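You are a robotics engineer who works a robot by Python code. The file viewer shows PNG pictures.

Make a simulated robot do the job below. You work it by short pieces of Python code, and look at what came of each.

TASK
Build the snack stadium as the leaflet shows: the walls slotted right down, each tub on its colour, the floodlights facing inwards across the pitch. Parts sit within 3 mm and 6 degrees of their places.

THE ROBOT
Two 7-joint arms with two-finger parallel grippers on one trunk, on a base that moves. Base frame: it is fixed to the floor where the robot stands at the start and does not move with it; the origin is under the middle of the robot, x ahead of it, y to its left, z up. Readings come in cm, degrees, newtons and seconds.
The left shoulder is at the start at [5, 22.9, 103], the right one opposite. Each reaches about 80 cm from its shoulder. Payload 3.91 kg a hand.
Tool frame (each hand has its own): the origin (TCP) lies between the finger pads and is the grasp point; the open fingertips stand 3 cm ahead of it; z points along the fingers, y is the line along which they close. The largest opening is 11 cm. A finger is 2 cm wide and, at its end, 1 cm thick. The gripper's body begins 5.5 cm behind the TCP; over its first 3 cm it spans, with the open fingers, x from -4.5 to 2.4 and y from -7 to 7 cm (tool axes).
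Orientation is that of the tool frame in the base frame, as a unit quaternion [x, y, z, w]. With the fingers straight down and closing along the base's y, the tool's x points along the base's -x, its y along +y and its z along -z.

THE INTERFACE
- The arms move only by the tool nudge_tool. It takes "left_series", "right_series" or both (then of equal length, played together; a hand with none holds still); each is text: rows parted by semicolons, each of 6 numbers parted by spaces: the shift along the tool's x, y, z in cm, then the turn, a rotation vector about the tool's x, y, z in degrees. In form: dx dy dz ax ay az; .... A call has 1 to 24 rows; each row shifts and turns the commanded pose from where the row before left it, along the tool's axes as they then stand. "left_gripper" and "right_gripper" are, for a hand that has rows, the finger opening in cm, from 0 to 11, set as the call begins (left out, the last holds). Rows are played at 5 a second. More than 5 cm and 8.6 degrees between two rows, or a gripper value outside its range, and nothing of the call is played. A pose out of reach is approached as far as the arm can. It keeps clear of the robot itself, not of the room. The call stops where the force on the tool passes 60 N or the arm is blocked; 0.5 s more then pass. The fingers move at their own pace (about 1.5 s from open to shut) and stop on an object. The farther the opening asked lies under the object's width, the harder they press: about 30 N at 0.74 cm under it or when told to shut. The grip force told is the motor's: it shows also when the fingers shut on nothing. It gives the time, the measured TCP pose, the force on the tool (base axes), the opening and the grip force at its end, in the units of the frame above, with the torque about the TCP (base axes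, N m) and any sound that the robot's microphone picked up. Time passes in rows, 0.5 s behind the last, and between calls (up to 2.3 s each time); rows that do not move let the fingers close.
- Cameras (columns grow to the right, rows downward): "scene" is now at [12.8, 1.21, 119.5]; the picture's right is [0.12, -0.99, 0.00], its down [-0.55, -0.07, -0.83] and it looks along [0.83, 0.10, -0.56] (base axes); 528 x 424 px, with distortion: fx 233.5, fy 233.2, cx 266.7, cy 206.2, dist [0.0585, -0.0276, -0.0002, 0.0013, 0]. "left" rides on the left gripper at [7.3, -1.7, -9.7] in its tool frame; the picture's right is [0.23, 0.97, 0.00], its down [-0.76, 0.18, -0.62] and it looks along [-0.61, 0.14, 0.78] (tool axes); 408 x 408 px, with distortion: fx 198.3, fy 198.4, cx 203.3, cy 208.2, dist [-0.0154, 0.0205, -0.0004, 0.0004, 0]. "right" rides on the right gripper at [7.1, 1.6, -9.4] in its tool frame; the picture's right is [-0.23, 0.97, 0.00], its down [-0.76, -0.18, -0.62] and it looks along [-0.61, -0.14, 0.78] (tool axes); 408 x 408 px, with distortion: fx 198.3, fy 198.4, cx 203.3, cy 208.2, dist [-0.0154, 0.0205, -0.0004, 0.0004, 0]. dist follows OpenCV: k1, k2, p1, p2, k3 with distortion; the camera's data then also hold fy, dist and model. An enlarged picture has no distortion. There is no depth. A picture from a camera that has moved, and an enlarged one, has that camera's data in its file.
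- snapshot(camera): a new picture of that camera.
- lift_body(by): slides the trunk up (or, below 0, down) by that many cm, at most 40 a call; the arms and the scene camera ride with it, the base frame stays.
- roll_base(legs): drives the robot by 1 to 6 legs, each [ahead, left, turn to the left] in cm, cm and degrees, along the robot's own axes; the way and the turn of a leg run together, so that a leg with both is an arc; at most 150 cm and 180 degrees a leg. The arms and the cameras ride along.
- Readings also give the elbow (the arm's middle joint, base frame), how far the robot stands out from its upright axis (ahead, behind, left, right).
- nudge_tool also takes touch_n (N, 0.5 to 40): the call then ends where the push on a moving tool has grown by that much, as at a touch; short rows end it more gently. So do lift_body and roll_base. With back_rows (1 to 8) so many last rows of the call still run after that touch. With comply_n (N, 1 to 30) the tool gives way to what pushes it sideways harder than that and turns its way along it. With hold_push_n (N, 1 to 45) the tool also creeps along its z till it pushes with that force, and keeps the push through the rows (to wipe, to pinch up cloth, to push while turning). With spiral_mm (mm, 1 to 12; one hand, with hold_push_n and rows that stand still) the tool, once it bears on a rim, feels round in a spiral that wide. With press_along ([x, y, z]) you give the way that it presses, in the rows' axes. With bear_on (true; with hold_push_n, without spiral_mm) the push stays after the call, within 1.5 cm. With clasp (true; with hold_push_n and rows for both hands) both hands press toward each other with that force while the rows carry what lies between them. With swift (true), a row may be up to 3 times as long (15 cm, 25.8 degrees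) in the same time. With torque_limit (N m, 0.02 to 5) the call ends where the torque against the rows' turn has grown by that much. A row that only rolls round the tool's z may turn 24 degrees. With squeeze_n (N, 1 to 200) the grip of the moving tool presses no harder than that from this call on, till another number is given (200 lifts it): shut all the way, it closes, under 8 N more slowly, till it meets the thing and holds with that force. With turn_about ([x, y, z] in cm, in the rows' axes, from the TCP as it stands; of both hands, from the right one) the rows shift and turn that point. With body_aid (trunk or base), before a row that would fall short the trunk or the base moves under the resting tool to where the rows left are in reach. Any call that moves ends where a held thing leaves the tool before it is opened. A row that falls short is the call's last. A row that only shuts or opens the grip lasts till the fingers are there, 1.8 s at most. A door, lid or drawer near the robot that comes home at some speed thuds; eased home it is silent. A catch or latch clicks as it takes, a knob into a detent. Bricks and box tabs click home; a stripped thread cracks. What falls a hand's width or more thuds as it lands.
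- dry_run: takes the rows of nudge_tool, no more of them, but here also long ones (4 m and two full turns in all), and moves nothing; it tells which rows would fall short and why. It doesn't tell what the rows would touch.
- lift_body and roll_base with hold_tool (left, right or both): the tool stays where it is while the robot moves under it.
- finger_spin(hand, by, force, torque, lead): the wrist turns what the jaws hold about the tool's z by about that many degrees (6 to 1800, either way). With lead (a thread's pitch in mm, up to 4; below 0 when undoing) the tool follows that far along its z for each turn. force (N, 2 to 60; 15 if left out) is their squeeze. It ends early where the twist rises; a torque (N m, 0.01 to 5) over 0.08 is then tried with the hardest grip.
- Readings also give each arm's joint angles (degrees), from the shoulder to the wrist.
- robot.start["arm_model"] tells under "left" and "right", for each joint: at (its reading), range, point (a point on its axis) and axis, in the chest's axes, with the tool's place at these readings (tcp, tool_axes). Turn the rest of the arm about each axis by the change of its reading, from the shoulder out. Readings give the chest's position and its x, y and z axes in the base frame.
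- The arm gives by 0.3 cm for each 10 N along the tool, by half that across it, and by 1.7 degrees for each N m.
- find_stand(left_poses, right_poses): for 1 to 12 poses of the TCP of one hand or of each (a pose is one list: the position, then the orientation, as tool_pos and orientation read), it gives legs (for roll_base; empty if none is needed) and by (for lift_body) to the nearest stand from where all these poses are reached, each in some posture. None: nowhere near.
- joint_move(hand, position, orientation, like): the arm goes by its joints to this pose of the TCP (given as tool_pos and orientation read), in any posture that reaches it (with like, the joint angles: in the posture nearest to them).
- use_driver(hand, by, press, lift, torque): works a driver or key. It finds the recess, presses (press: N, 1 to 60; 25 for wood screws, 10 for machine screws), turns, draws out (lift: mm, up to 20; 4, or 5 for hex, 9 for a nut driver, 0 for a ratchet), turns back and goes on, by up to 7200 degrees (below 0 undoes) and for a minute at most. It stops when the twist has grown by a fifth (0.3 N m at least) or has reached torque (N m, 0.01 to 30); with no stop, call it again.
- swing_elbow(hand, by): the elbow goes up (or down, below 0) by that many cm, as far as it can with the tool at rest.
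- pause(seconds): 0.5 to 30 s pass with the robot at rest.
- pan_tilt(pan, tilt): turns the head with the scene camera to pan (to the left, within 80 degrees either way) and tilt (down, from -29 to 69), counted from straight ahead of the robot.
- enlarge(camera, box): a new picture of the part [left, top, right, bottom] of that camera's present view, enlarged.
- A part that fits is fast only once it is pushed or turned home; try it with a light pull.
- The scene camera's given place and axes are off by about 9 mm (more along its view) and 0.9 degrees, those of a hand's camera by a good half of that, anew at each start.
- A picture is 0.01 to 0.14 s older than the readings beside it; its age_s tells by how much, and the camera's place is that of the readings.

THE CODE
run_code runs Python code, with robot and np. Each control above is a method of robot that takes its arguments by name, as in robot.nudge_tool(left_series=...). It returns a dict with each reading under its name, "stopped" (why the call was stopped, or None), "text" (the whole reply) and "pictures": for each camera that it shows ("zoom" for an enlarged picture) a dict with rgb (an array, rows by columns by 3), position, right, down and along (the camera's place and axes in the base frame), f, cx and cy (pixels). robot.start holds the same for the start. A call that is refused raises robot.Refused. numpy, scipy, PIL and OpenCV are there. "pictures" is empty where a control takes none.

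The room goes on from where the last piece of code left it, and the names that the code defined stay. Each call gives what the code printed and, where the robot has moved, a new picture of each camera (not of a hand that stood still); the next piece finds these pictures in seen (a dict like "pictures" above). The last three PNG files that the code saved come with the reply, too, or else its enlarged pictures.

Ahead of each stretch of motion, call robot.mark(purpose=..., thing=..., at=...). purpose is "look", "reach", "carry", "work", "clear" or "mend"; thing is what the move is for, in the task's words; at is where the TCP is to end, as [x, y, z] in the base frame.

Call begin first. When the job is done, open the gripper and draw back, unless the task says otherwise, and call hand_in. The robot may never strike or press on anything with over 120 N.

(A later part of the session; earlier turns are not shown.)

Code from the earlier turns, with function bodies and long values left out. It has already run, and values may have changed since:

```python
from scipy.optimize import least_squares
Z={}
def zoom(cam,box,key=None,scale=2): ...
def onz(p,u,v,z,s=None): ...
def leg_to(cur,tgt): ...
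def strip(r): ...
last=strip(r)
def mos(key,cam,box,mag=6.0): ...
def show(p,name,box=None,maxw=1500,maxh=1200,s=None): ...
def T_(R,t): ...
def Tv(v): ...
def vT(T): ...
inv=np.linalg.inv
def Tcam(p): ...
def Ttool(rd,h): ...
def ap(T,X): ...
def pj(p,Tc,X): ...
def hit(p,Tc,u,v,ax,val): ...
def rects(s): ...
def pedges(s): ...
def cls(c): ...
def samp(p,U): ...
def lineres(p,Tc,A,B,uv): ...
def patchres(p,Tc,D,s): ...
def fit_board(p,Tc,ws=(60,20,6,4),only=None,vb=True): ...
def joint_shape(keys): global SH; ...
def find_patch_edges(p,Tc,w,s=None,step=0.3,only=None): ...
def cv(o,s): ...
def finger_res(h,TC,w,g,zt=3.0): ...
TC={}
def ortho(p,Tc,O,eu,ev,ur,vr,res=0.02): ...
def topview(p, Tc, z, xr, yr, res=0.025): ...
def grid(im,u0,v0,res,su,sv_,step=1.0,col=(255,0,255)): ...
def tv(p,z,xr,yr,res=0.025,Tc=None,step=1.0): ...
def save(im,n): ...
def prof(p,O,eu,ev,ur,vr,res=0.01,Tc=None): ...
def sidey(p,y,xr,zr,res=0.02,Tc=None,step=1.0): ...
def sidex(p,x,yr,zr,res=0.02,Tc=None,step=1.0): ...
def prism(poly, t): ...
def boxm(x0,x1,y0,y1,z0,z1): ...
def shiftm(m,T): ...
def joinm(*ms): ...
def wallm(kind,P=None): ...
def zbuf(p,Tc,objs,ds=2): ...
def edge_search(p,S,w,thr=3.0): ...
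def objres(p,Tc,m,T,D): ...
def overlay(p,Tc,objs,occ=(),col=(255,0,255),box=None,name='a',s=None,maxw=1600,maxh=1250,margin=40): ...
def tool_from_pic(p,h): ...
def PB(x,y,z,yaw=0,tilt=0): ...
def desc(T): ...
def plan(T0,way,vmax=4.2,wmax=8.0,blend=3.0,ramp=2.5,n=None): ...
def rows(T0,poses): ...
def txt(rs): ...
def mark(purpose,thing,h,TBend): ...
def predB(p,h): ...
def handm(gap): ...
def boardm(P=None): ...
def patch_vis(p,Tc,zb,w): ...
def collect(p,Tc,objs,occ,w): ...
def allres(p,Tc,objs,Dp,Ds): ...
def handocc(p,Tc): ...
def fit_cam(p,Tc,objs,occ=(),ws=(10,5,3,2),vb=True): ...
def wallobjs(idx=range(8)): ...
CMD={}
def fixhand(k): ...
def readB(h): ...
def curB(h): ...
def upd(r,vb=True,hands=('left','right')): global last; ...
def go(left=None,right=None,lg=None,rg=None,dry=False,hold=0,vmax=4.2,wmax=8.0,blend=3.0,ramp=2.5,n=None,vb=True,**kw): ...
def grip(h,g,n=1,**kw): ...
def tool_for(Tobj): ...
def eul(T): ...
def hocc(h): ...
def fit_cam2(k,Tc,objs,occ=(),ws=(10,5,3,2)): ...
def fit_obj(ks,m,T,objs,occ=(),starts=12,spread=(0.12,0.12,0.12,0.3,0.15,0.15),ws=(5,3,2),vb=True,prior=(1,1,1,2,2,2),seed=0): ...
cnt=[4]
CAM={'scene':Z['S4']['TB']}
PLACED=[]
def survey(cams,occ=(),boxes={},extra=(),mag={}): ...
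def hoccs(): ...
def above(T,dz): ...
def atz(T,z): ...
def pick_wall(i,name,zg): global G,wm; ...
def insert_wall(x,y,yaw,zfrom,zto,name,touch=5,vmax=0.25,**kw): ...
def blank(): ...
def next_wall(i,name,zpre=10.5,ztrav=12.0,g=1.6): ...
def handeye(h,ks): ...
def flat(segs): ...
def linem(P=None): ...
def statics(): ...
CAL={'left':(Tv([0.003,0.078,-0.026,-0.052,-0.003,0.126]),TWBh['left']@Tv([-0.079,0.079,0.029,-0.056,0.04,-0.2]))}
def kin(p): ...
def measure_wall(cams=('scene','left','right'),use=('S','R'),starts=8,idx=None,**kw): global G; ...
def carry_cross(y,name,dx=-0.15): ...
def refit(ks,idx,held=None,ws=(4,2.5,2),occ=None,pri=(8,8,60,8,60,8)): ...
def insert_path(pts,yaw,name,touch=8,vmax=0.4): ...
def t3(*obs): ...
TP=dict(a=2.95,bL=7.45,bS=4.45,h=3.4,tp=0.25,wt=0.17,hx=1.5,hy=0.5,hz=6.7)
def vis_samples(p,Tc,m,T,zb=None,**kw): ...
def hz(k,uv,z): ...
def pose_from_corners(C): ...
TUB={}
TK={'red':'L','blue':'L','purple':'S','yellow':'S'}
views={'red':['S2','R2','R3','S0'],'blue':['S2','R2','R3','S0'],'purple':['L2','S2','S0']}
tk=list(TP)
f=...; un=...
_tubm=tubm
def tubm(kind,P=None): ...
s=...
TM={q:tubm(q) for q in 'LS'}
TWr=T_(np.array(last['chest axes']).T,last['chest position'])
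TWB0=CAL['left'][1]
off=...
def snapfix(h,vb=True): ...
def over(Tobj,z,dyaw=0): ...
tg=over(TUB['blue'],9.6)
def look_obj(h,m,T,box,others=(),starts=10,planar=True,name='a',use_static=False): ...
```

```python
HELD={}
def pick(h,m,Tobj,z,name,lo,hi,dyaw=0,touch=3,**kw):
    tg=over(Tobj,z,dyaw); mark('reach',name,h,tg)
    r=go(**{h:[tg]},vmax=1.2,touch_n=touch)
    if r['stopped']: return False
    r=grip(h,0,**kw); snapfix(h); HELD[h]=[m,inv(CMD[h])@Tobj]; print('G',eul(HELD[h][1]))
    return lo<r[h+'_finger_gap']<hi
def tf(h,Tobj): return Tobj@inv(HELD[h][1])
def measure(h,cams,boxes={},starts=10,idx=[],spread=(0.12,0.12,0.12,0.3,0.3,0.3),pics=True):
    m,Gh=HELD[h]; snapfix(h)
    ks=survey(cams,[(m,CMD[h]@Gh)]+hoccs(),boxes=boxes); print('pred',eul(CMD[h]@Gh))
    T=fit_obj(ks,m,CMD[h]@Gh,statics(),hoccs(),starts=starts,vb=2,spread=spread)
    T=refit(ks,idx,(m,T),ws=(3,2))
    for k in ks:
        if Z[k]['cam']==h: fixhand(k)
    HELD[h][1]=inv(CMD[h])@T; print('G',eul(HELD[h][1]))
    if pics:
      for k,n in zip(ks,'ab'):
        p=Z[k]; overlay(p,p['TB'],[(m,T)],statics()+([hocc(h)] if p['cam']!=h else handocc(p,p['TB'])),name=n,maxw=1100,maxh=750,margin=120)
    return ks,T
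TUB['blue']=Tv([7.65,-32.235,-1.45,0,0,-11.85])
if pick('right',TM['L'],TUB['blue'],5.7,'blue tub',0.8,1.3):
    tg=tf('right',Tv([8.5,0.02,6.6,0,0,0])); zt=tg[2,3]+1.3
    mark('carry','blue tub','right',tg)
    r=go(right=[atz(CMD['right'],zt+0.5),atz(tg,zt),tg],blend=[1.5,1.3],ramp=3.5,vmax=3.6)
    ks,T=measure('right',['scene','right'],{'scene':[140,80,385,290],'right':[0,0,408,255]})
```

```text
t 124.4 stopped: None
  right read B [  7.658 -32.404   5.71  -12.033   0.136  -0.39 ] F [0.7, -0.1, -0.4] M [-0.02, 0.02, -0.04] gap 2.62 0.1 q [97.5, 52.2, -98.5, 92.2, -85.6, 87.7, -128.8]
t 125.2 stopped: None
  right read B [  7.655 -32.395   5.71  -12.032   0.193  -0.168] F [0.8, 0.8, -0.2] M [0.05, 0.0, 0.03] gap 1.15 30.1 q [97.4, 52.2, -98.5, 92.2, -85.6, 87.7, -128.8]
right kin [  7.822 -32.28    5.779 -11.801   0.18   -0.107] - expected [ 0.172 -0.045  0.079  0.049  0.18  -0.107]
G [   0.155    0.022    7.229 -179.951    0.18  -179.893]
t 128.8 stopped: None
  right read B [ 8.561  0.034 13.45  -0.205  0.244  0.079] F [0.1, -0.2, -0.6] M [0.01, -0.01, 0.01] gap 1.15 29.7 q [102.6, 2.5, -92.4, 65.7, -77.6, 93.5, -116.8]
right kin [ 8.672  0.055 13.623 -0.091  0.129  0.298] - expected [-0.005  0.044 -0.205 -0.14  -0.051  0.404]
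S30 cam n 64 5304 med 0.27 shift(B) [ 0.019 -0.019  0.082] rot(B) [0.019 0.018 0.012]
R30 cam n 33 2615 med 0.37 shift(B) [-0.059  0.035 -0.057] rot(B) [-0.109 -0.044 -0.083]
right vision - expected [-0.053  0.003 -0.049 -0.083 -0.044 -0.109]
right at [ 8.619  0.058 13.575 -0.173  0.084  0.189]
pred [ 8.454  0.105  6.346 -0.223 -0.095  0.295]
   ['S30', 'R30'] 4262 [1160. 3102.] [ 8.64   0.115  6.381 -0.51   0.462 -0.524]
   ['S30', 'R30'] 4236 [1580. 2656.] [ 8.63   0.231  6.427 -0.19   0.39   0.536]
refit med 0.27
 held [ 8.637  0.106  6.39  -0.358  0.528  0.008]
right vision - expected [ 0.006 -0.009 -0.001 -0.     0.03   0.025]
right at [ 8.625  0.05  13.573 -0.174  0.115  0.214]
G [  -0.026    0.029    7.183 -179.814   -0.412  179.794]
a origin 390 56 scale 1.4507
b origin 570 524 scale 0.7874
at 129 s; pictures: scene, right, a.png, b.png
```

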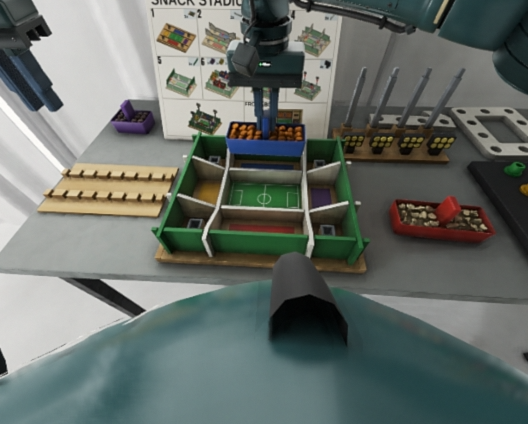

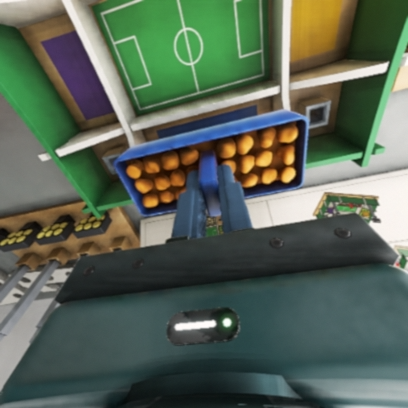

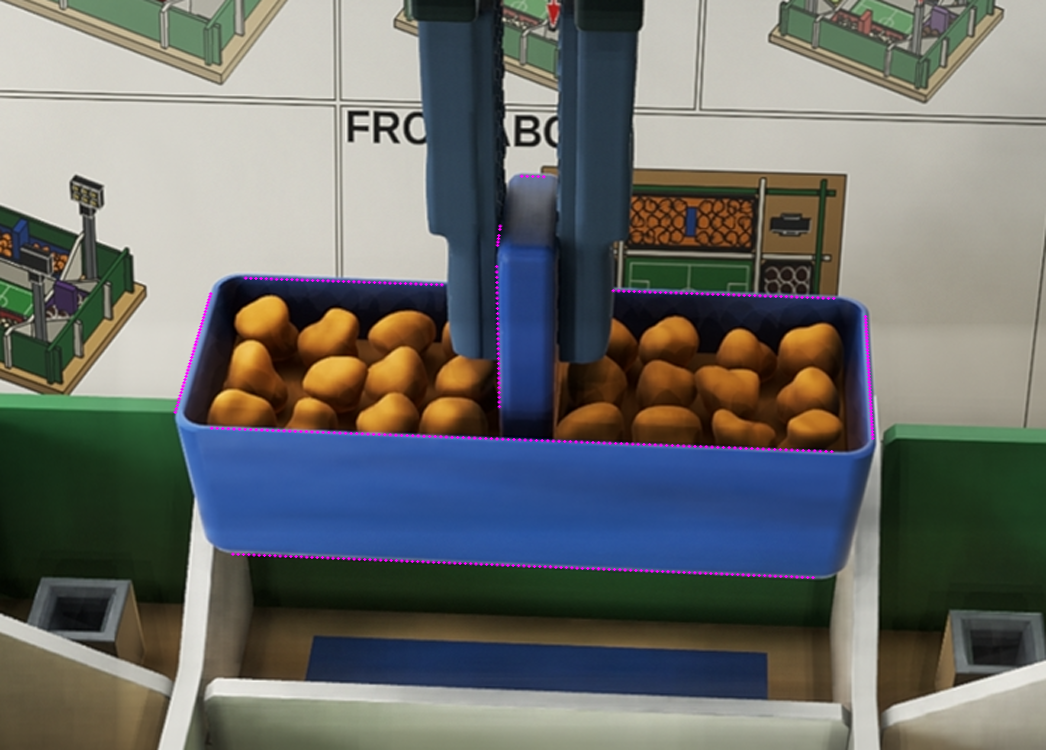

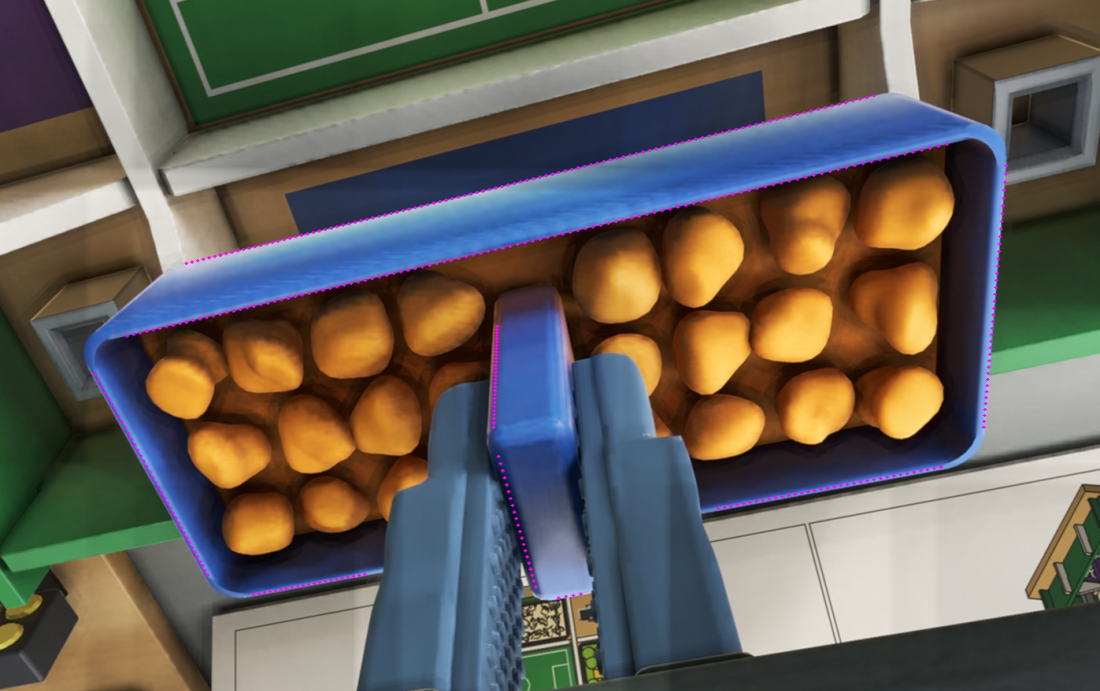

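```python
def lower(h,x,y,yaw,zend,name,zref=1.7,touch=5,vmax=0.45,first=0.3,yawgain=0.8,**kw):
    m,Gh=HELD[h]; T=CMD[h]@Gh; c=ap(T,[0,0,zref]); e=eul(T); dy=((yaw-e[3]+180)%360-180)*yawgain
    M=Tv([x,y,c[2],0,0,dy])@Tv([-c[0],-c[1],-c[2],0,0,0]); T1=M@CMD[h]
    way=[above(T1,-first),above(T1,zend-e[2])]; mark('carry',name,h,way[-1])
    r=go(**{h:way},vmax=vmax,blend=0.15,ramp=1.5,touch_n=touch,**kw)
    snapfix(h); print('obj est',eul(CMD[h]@Gh)); return r
r=lower('right',8.49,0.02,0,-0.35,'blue tub into its bay')
ks,T=measure('right',['scene','right'],{'scene':[140,110,385,290],'right':[0,0,408,255]},starts=6)
```

```text
t 132.9 stopped: stopped in row 17 (right hand): the force on the tool changed by as much as was asked; the commanded pose now lies on the row's line, as far along as the tool got
  right read B [ 8.27  -0.211  7.22   0.135  0.113 -0.017] F [-0.5, -0.1, 0.3] M [-0.02, -0.04, 0.01] gap 1.15 30.3 q [96.9, 3.5, -95.6, 69.2, -81.5, 87.8, -115.5]
  >> ["stopped in row 17 (right hand): the force on the tool changed by as much as was asked; the commanded pose now lies on the row's line, as far along as the tool got"]
  !! pose from readings right 0.47
right kin [ 8.381 -0.071  7.358  0.319  0.023  0.23 ] - expected [ 0.111  0.14   0.138  0.184 -0.09   0.246]
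obj est [ 8.404 -0.012  0.175  0.135  0.436  0.023]
right kin [ 8.381 -0.071  7.358  0.319  0.023  0.23 ] - expected [0. 0. 0. 0. 0. 0.]
S31 cam n 60 5507 med 0.26 shift(B) [-0.031  0.019 -0.019] rot(B) [-0.017 -0.039 -0.009]
R31 cam n 31 2085 med 0.42 shift(B) [-0.033  0.057 -0.038] rot(B) [-0.018  0.073 -0.021]
right vision - expected [-0.047  0.051 -0.048 -0.021  0.073 -0.017]
right at [ 8.334 -0.019  7.31   0.299  0.097  0.212]
pred [8.347 0.037 0.127 0.115 0.51  0.006]
   ['S31', 'R31'] 3657 [1237. 2420.] [ 8.389  0.015  0.149  0.198 -0.153  0.139]
   ['S31', 'R31'] 3565 [1310. 2255.] [ 8.392  0.018  0.146  0.1   -0.172 -0.064]
refit med 0.27
 held [ 8.386  0.016  0.15   0.173 -0.121  0.066]
right vision - expected [ 0.001  0.004 -0.002 -0.007  0.002 -0.031]
right at [ 8.335 -0.016  7.308  0.292  0.098  0.181]
G [  -0.064    0.008    7.158 -179.882    0.22   179.885]
a origin 416 56 scale 1.6345
b origin 568 586 scale 0.7874
at 133 s; pictures: scene, right, a.png, b.png
```

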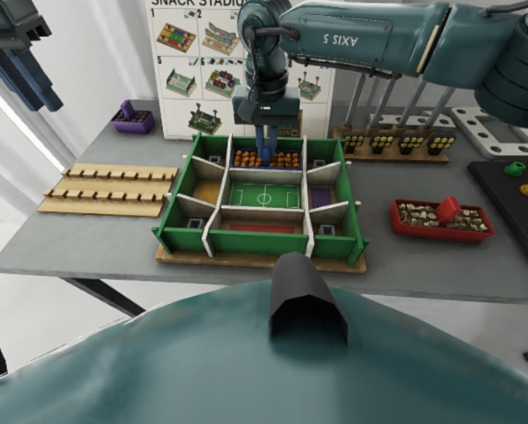

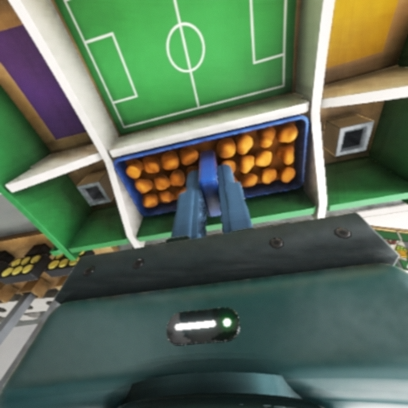

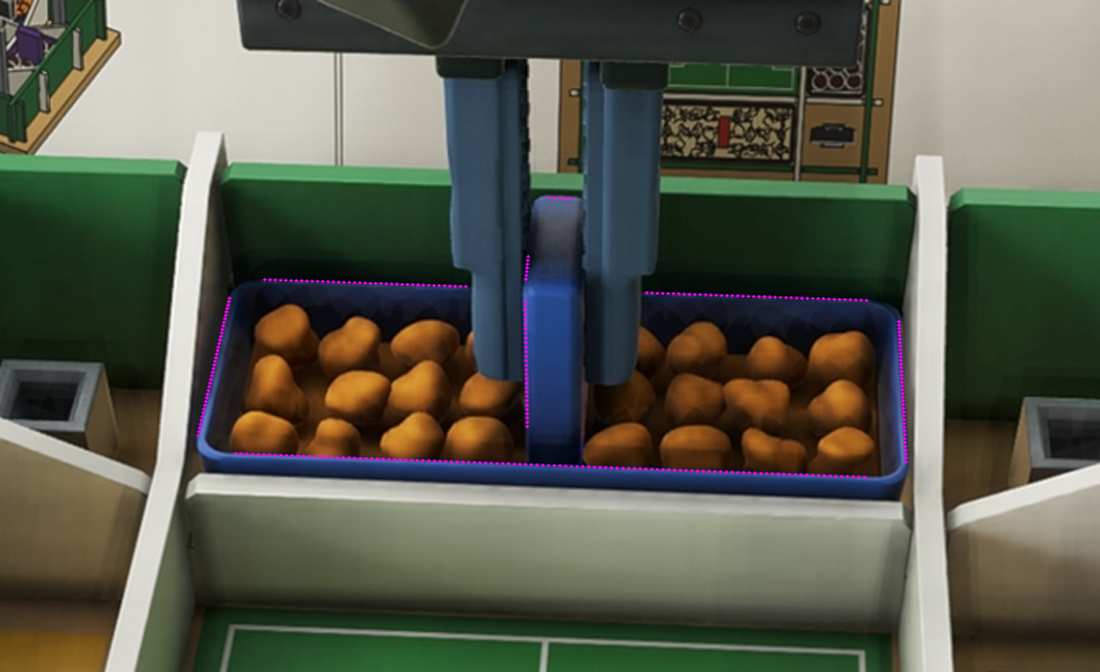

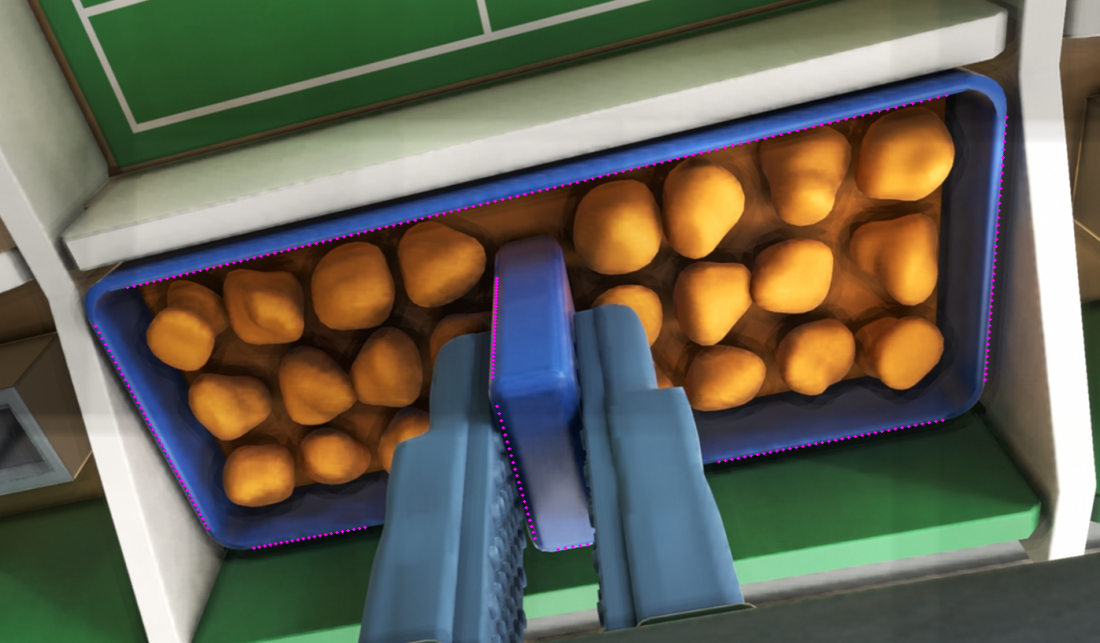

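```python
PLACED.append((TM['L'],T))
mark('clear','blue tub','right',CMD['right']); grip('right',2.6)
tg=over(TUB['red'],9.6); mark('reach','red tub','right',tg)
r=go(right=[atz(CMD['right'],12.5),atz(tg,12.0),tg],blend=[1.5,2.0])
T1,k=look_obj('right',TM['L'],TUB['red'],[60,60,360,250],starts=6)
```

```text
t 133.5 stopped: None
  right read B [ 8.27  -0.211  7.21   0.135  0.113 -0.017] F [0.2, -0.1, -0.1] M [0.01, 0.03, 0.02] gap 2.66 0.1 q [96.9, 3.5, -95.6, 69.2, -81.5, 87.8, -115.5]
t 136.5 stopped: None
  right read B [ -3.783 -31.904   9.63   -4.388   0.253  -0.514] F [0.1, -0.3, 0.9] M [-0.02, 0.02, -0.02] gap 2.66 0.1 q [101.5, 67.2, -93.7, 119.6, -82.9, 94.3, -123.5]
right kin [ -3.869 -31.766   9.619  -4.231   0.166  -0.366]
   ['R32'] 2804 [2804.] [ -3.884 -31.805  -1.591  -4.018   0.658   0.001]
   ['R32'] 2142 [2142.] [ -3.84  -31.811  -1.59   -4.055   0.001  -0.   ]
was [ -3.769 -31.819  -1.456  -4.165   0.      0.   ]
a origin 383 201 scale 1.0669
at 137 s; pictures: scene, right, a.png
```

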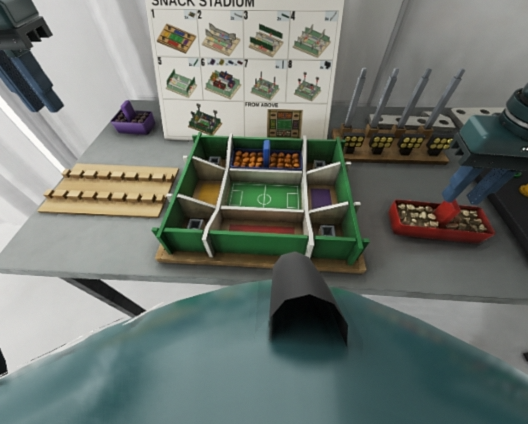

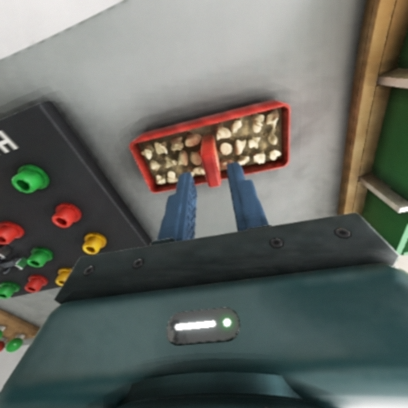

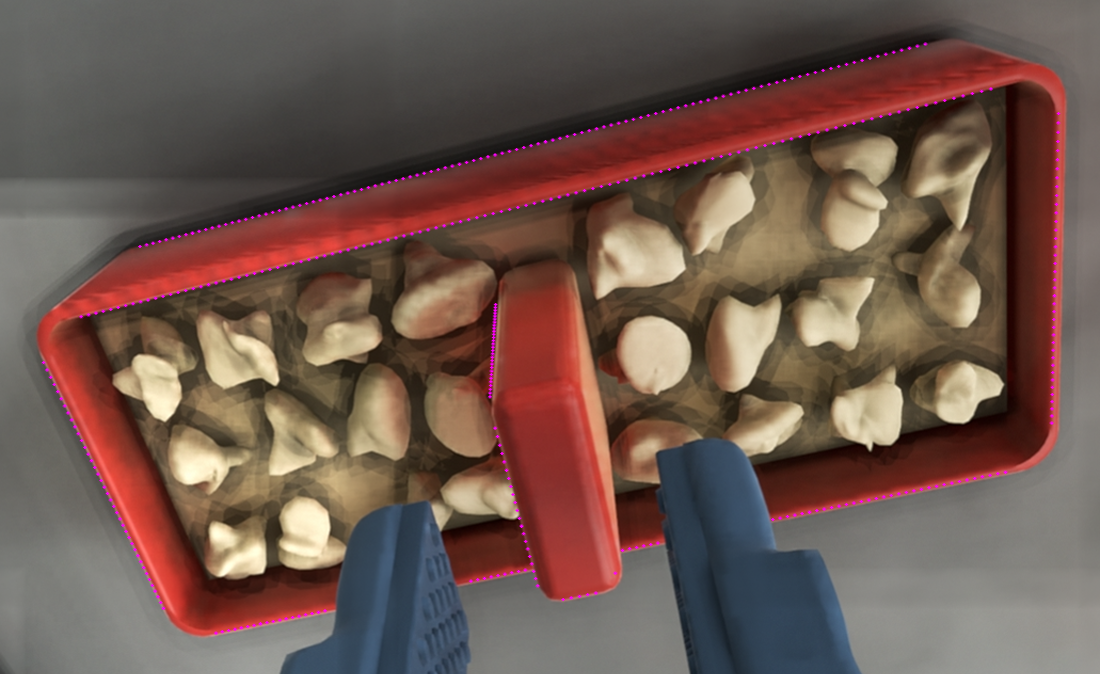

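```python
TUB['red']=Tv([-3.8,-31.8,-1.45,0,0,-4.1])
if pick('right',TM['L'],TUB['red'],5.7,'red tub',0.8,1.3):
    tg=tf('right',Tv([-8.55,0.02,6.8,0,0,0])); zt=tg[2,3]+1.2
    way=[atz(CMD['right'],zt+0.5),atz(tg,zt),tg]
    r=go(right=way,blend=[1.5,1.2],ramp=3.5,vmax=3.6,dry=True)
    if 'every row' in r['text']:
        mark('carry','red tub','right',tg)
        r=go(right=way,blend=[1.5,1.2],ramp=3.5,vmax=3.6)
        ks,T=measure('right',['scene','right'],{'scene':[140,110,385,290],'right':[0,0,408,255]})
```

```text
t 138.8 stopped: None
  right read B [ -3.884 -31.987   5.77   -4.387   0.246   0.07 ] F [-0.3, -0.6, 0.4] M [0.03, 0.01, 0.0] gap 2.66 0.0 q [96.7, 68.0, -95.7, 120.4, -87.4, 89.4, -123.7]
t 139.6 stopped: None
  right read B [ -3.9   -32.003   5.77   -4.161  -0.113   0.021] F [-0.4, -1.4, -0.2] M [0.03, -0.06, 0.01] gap 1.14 30.3 q [96.7, 68.2, -95.6, 120.7, -87.6, 89.2, -123.9]
right kin [ -3.804 -31.875   5.867  -4.067  -0.035   0.221] - expected [-0.004 -0.075  0.167  0.033 -0.035  0.221]
G [   0.005    0.047    7.317 -179.967   -0.035  179.779]
16 rows; every row is in reach
t 143.2 stopped: None
  right read B [-8.554  0.114 14.14  -0.319  0.096 -0.13 ] F [0.6, -0.2, -0.4] M [-0.02, 0.0, -0.01] gap 1.14 29.7 q [108.5, 10.2, -90.1, 105.8, -71.5, 88.2, -84.8]
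right kin [-8.508 -0.039 14.188 -0.227  0.076 -0.047] - expected [ 0.041  0.016  0.072 -0.26   0.111 -0.268]
S33 cam n 17 3346 med 0.30 shift(B) [ 0.022 -0.011  0.019] rot(B) [0.005 0.024 0.   ]
R33 cam n 23 2491 med 0.39 shift(B) [ 0.015  0.192 -0.052] rot(B) [ 0.054 -0.013 -0.013]
right vision - expected [ 0.017  0.2   -0.051 -0.013 -0.013  0.054]
right at [-8.492  0.161 14.137 -0.24   0.063  0.008]
pred [-8.505  0.209  6.82  -0.273  0.098 -0.213]
   ['S33', 'R33'] 3855 [1470. 2385.] [-8.409  0.191  6.753 -0.341  0.909 -0.074]
   ['S33', 'R33'] 3830 [1244. 2586.] [-8.431  0.296  6.857 -0.342  0.678  0.008]
refit med 0.29
 held [-8.42   0.17   6.81  -0.373  0.764 -0.087]
right vision - expected [ 0.001  0.003 -0.    -0.001  0.016 -0.011]
right at [-8.49   0.164 14.137 -0.241  0.079 -0.003]
G [  -0.08     0.007    7.327 -179.868   -0.686  179.916]
a origin 261 253 scale 1.2543
b origin 574 527 scale 0.7937
at 143 s; pictures: scene, right, a.png, b.png
```

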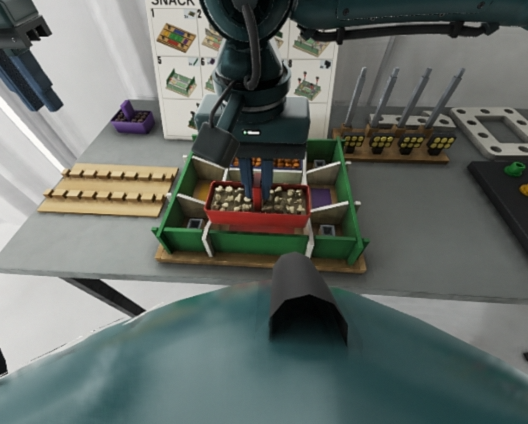

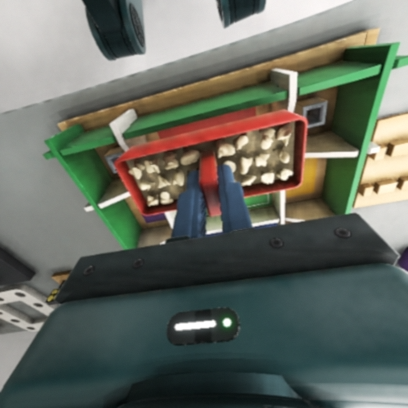

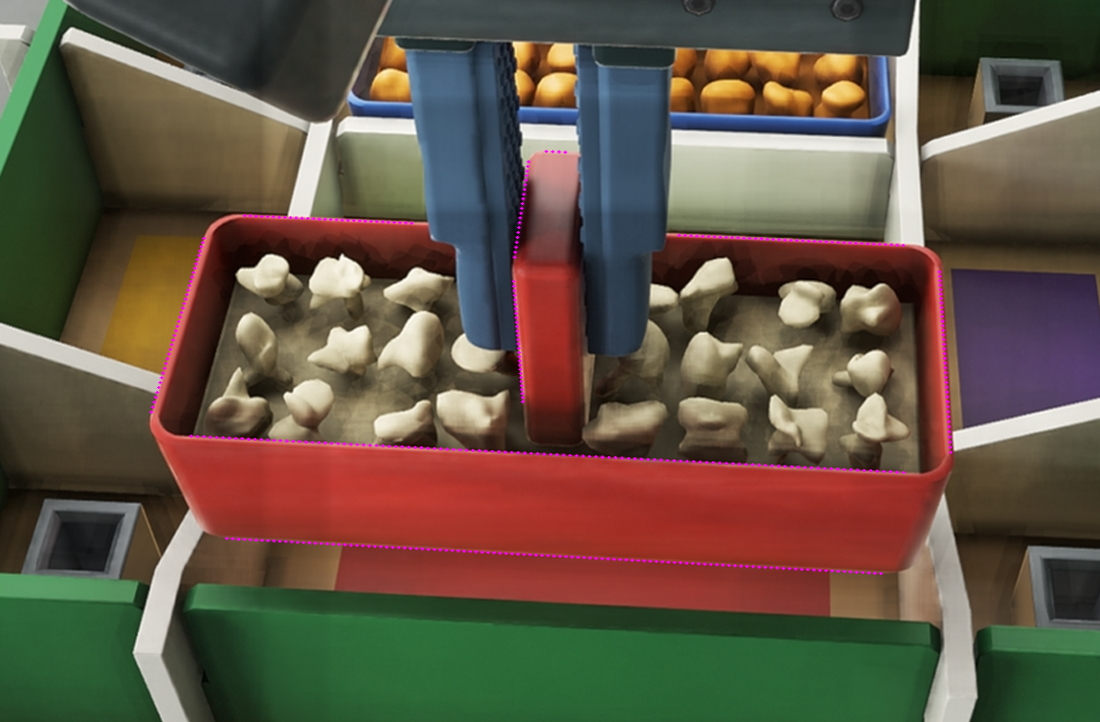

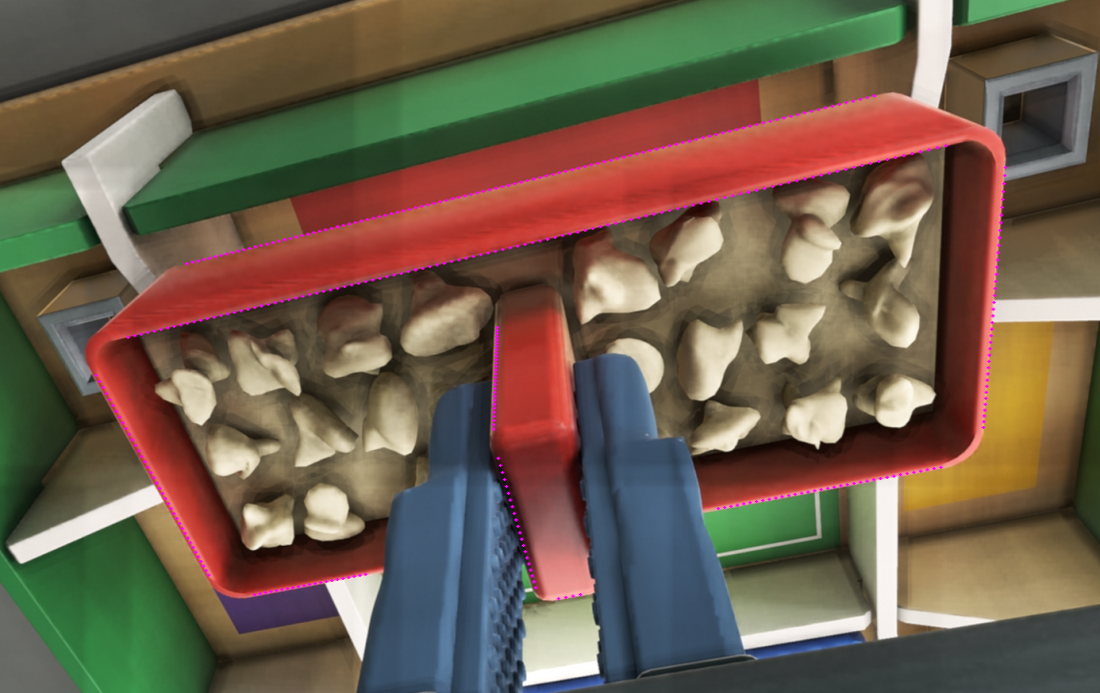

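```python
r=lower('right',-8.46,0.04,0,-0.2,'red tub into its bay')
ks,T=measure('right',['scene','right'],{'scene':[140,110,385,290],'right':[0,0,408,255]},starts=6)
```

```text
t 147.2 stopped: stopped in row 17 (right hand): the force on the tool changed by as much as was asked; the commanded pose now lies on the row's line, as far along as the tool got
  right read B [-8.539 -0.038  7.36   0.248  0.     0.   ] F [0.7, -0.2, 0.8] M [-0.01, -0.05, -0.01] gap 1.14 30.5 q [102.2, 10.1, -96.1, 108.8, -79.8, 82.5, -83.2]
  >> ["stopped in row 17 (right hand): the force on the tool changed by as much as was asked; the commanded pose now lies on the row's line, as far along as the tool got"]
  !! pose from readings right 0.24
right kin [-8.5   -0.069  7.48   0.336 -0.008  0.246] - expected [ 0.039 -0.031  0.12   0.088 -0.008  0.246]
obj est [-8.419 -0.031  0.153  0.207  0.678  0.162]
right kin [-8.5   -0.069  7.48   0.336 -0.008  0.246] - expected [0. 0. 0. 0. 0. 0.]
S34 cam n 16 3261 med 0.30 shift(B) [-0.013  0.023 -0.006] rot(B) [-0.02  -0.01  -0.008]
R34 cam n 19 2055 med 0.41 shift(B) [-0.04   0.099 -0.033] rot(B) [-0.129 -0.03  -0.012]
right vision - expected [-0.035  0.073 -0.026 -0.012 -0.03  -0.129]
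right at [-8.535  0.004  7.453  0.323 -0.037  0.117]
pred [-8.45   0.026  0.127  0.193  0.648  0.033]
   ['S34', 'R34'] 2020 [ 582. 1437.] [-8.422  0.028  0.131  0.131  0.021  0.   ]
   ['S34', 'R34'] 1934 [ 519. 1415.] [-8.443  0.023  0.144  0.444  0.581  0.461]
refit med 0.30
 held [-8.426  0.029  0.131  0.096  0.046 -0.004]
right vision - expected [-0.     0.001  0.001 -0.005  0.011 -0.003]
right at [-8.535  0.005  7.454  0.319 -0.026  0.114]
G [  -0.105    0.009    7.323 -179.777   -0.072  179.882]
a origin 324 437 scale 1.4031
b origin 574 616 scale 0.7937
at 147 s; pictures: scene, right, a.png, b.png
```

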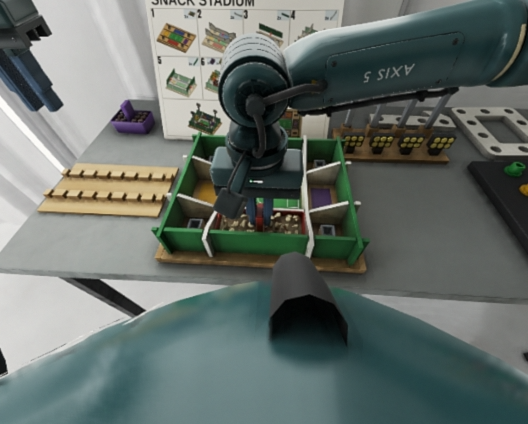

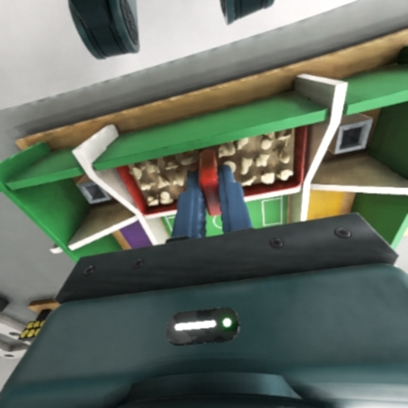

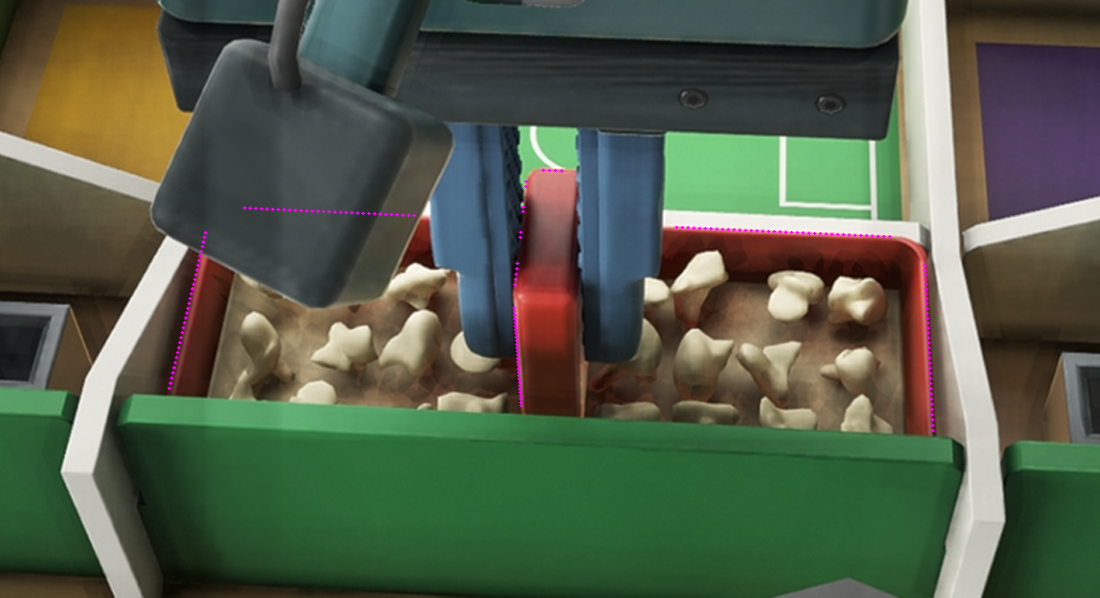

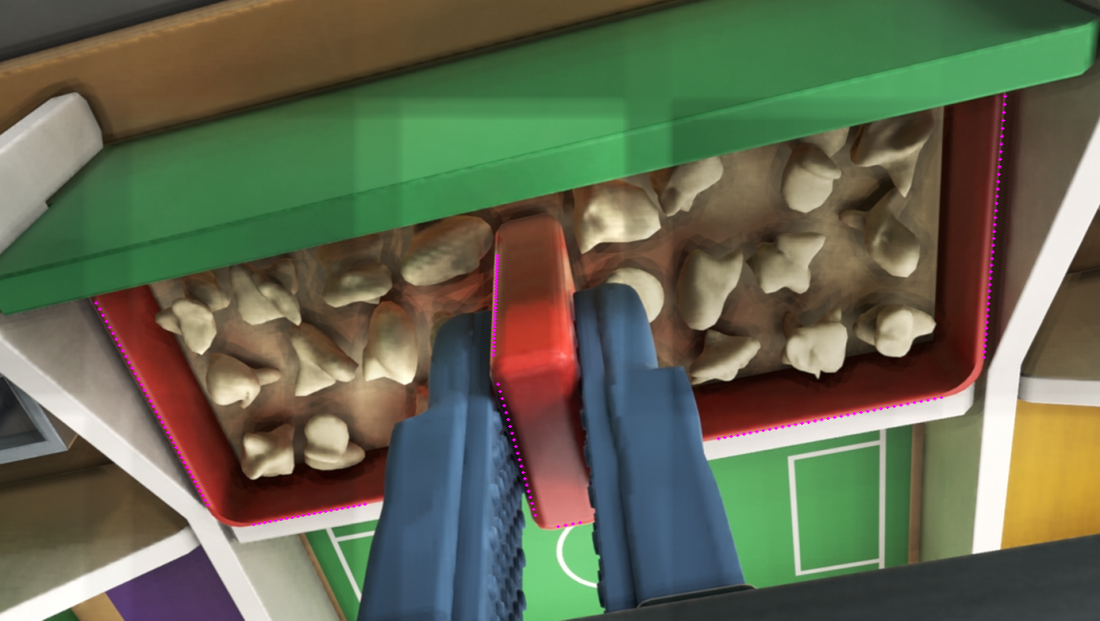

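```python
PLACED.append((TM['L'],T))
s0=robot.start['pictures']['scene']
for uv in [(168,325),(218,260),(501,362)]: print(ap(inv(TWB0),onz(s0,*uv,0)))
mark('clear','red tub','right',PB(3,-28,19)); grip('right',2.6)
r=go(right=[atz(CMD['right'],13.5),PB(3,-28,19,-25)],blend=[2.0])
snapfix('right')
ks=survey(['scene'],boxes={'scene':[140,110,385,290]}); refit(ks,range(10),pri=(8,8,30,8,30,8))
mos('S35m','scene',[325,55,475,175]); Z['S35m']['TB']=Z[ks[0]]['TB']
show(Z['S35m'],'a'); show(Z[ks[0]],'b',maxw=1200)
```

```text
[-12.997  40.994 -79.578]
[ 35.036  42.695 -79.543]
[  35.331 -109.547  -79.692]
t 147.8 stopped: None
  right read B [-8.549 -0.041  7.35   0.248  0.     0.   ] F [-0.1, -0.3, -0.4] M [0.01, -0.02, 0.0] gap 2.65 0.1 q [102.2, 10.1, -96.1, 108.8, -79.8, 82.5, -83.2]
t 150.5 stopped: None
  right read B [  2.929 -28.199  19.1   -25.161   0.337   0.239] F [-0.6, -1.0, 0.0] M [0.04, 0.04, 0.03] gap 2.65 0.1 q [110.7, 51.0, -91.0, 99.1, -74.2, 102.6, -105.4]
right kin [  2.886 -28.062  19.272 -25.142   0.217   0.396] - expected [-0.114 -0.062  0.272 -0.142  0.217  0.396]
S35 cam n 43 5811 med 0.25 shift(B) [ 0.004 -0.01   0.028] rot(B) [0.01  0.006 0.   ]
refit med 0.15
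 placed 0 [ 4.998 -0.    -0.572 89.866 -0.014 -0.153]
 placed 1 [-5.    -0.004 -0.584 89.88  -0.033 -0.018]
 placed 2 [11.942 -0.003 -0.586 89.884  0.001  0.58 ]
 placed 3 [-12.01   -0.019  -0.596  89.864  -0.02    0.104]
 placed 4 [-0.042 -7.955  0.039  0.057  0.001 -0.101]
 placed 5 [-0.022  8.049  0.023  0.043 -0.026 -0.05 ]
 placed 6 [ -0.092 -14.998  -0.017   0.056  -0.024  -0.121]
 placed 7 [ 0.06  15.01  -0.     0.071  0.129 -0.003]
 placed 8 [ 8.44   0.04   0.109  0.07  -0.116 -0.077]
 placed 9 [-8.4    0.032  0.084  0.068  0.048 -0.111]
a origin 0 0 scale 1.6644
b origin 0 0 scale 0.8202
at 151 s; pictures: scene, right, a.png, b.png
```

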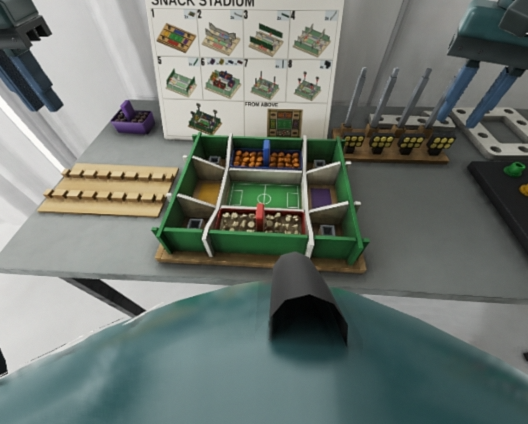

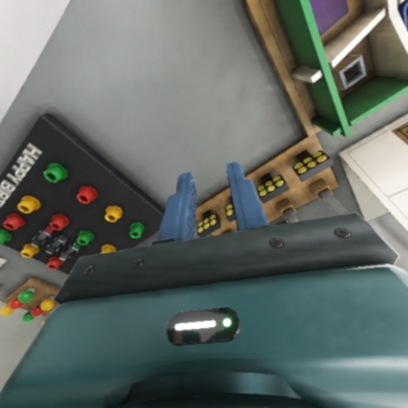

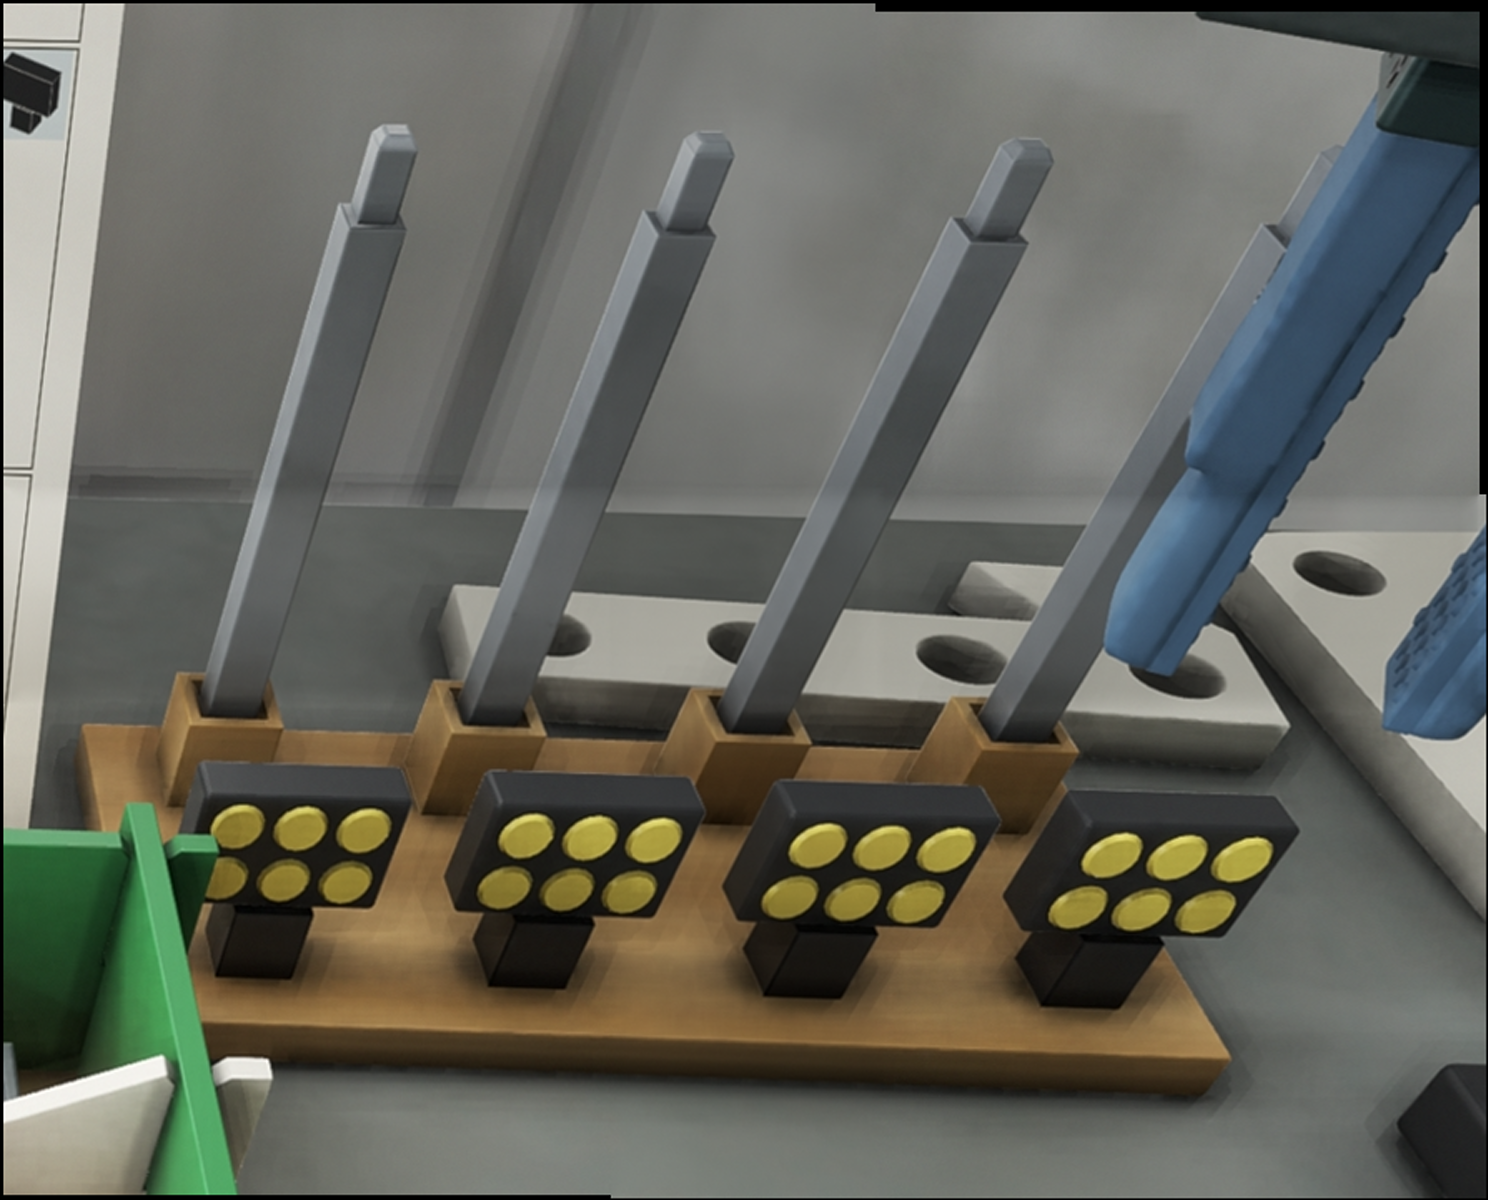

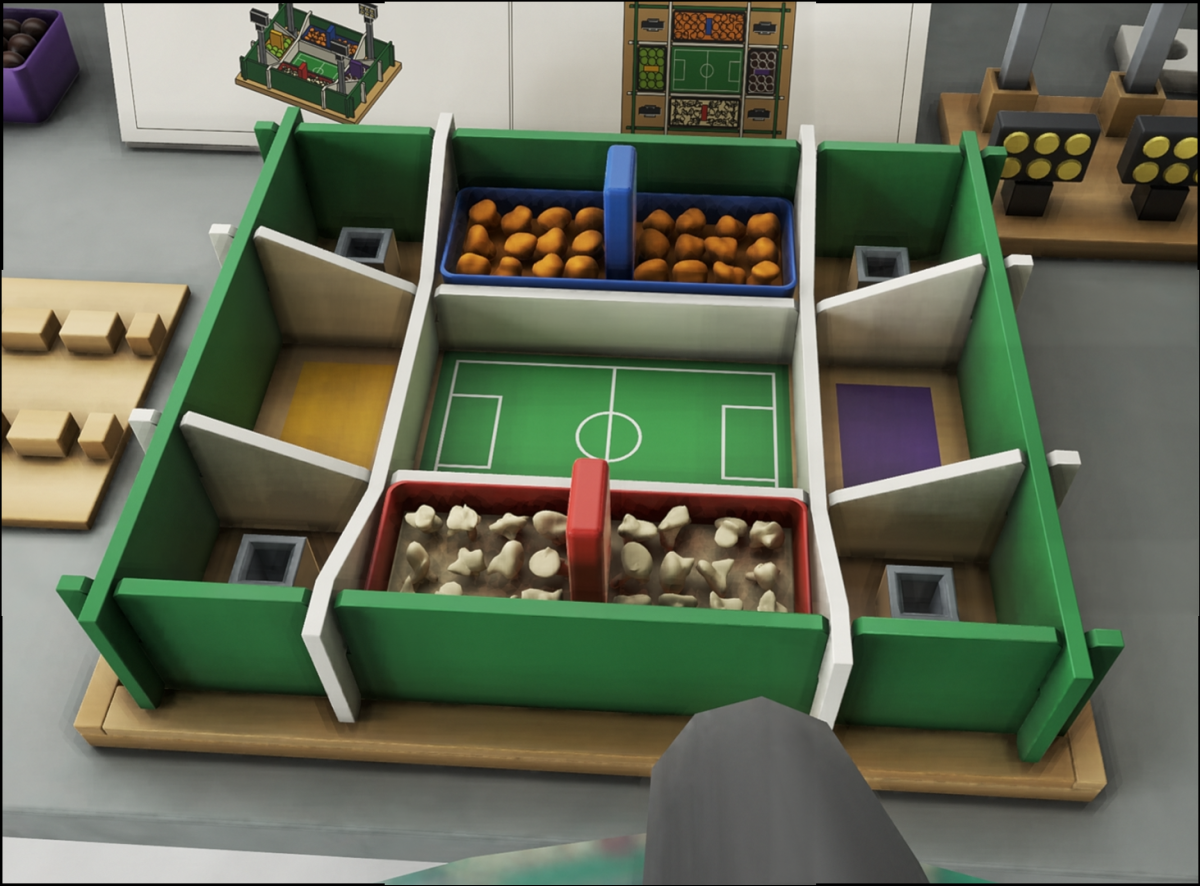

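```python
DS=inv(Tcam(Z['S35']))@TWB0@Z['S35']['TB']
for k in ['S0','S1','S2','S20']: print(k,vT(inv(Tcam(Z[k])@DS)@TWB0@Z[k]['TB']))
def chestB(): return eul(inv(TWB0)@T_(np.array(last['chest axes']).T,last['chest position']))
def drive(x,y,hd):
    c=chestB(); leg=leg_to((c[0],c[1],c[3]),(x,y,hd)); print('leg',leg)
    r=upd(robot.roll_base(legs=[leg])); print('chest',chestB())
    for h in('left','right'): snapfix(h,False); print(h,desc(CMD[h]))
    p=robot.snapshot(camera='scene')['pictures']['scene']; CAM['scene']=inv(TWB0)@Tcam(p)@DS
    return r
mark('reach','yellow tub','right',PB(13,-67,19))
r=drive(-37.5,-57,18)
print(pj(dict(f=233.5,cx=266.7,cy=206.2),CAM['scene'],[30.4,-79,2]))
```

```text
S0 [ 0.011 -0.054 -0.011 -0.054 -0.005  0.029]
S1 [-0.012 -0.038 -0.04  -0.059 -0.006  0.061]
S2 [ 0.002 -0.042  0.036 -0.043  0.007  0.038]
S20 [-0.057  0.001  0.014  0.007  0.071  0.016]
leg [-3.97, -54.0, 18.43]
t 155.8 stopped: None
  left read B [ -8.537 -11.922  20.98   18.055   0.116  -0.113] F [0.5, 0.2, 0.1] M [-0.01, 0.04, 0.0] gap 1.81 0.0 q [116.7, 65.8, -93.2, 101.0, -74.7, 108.5, -142.1]
  right read B [ 12.76  -67.468  19.16   -6.971   0.272   0.177] F [0.8, 0.0, -0.1] M [-0.01, 0.04, -0.02] gap 2.65 0.0 q [110.7, 51.0, -91.0, 99.2, -74.3, 102.6, -105.4]
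chest [-37.456 -57.677  23.538  17.797  -0.061   0.03 ]
left [ -8.664 -11.924  21.008  18.128  -0.037   0.148]
right [ 12.841 -67.454  19.172  -6.849   0.311   0.191]
[[461.382 148.682]]
at 156 s; pictures: scene, right, left
```

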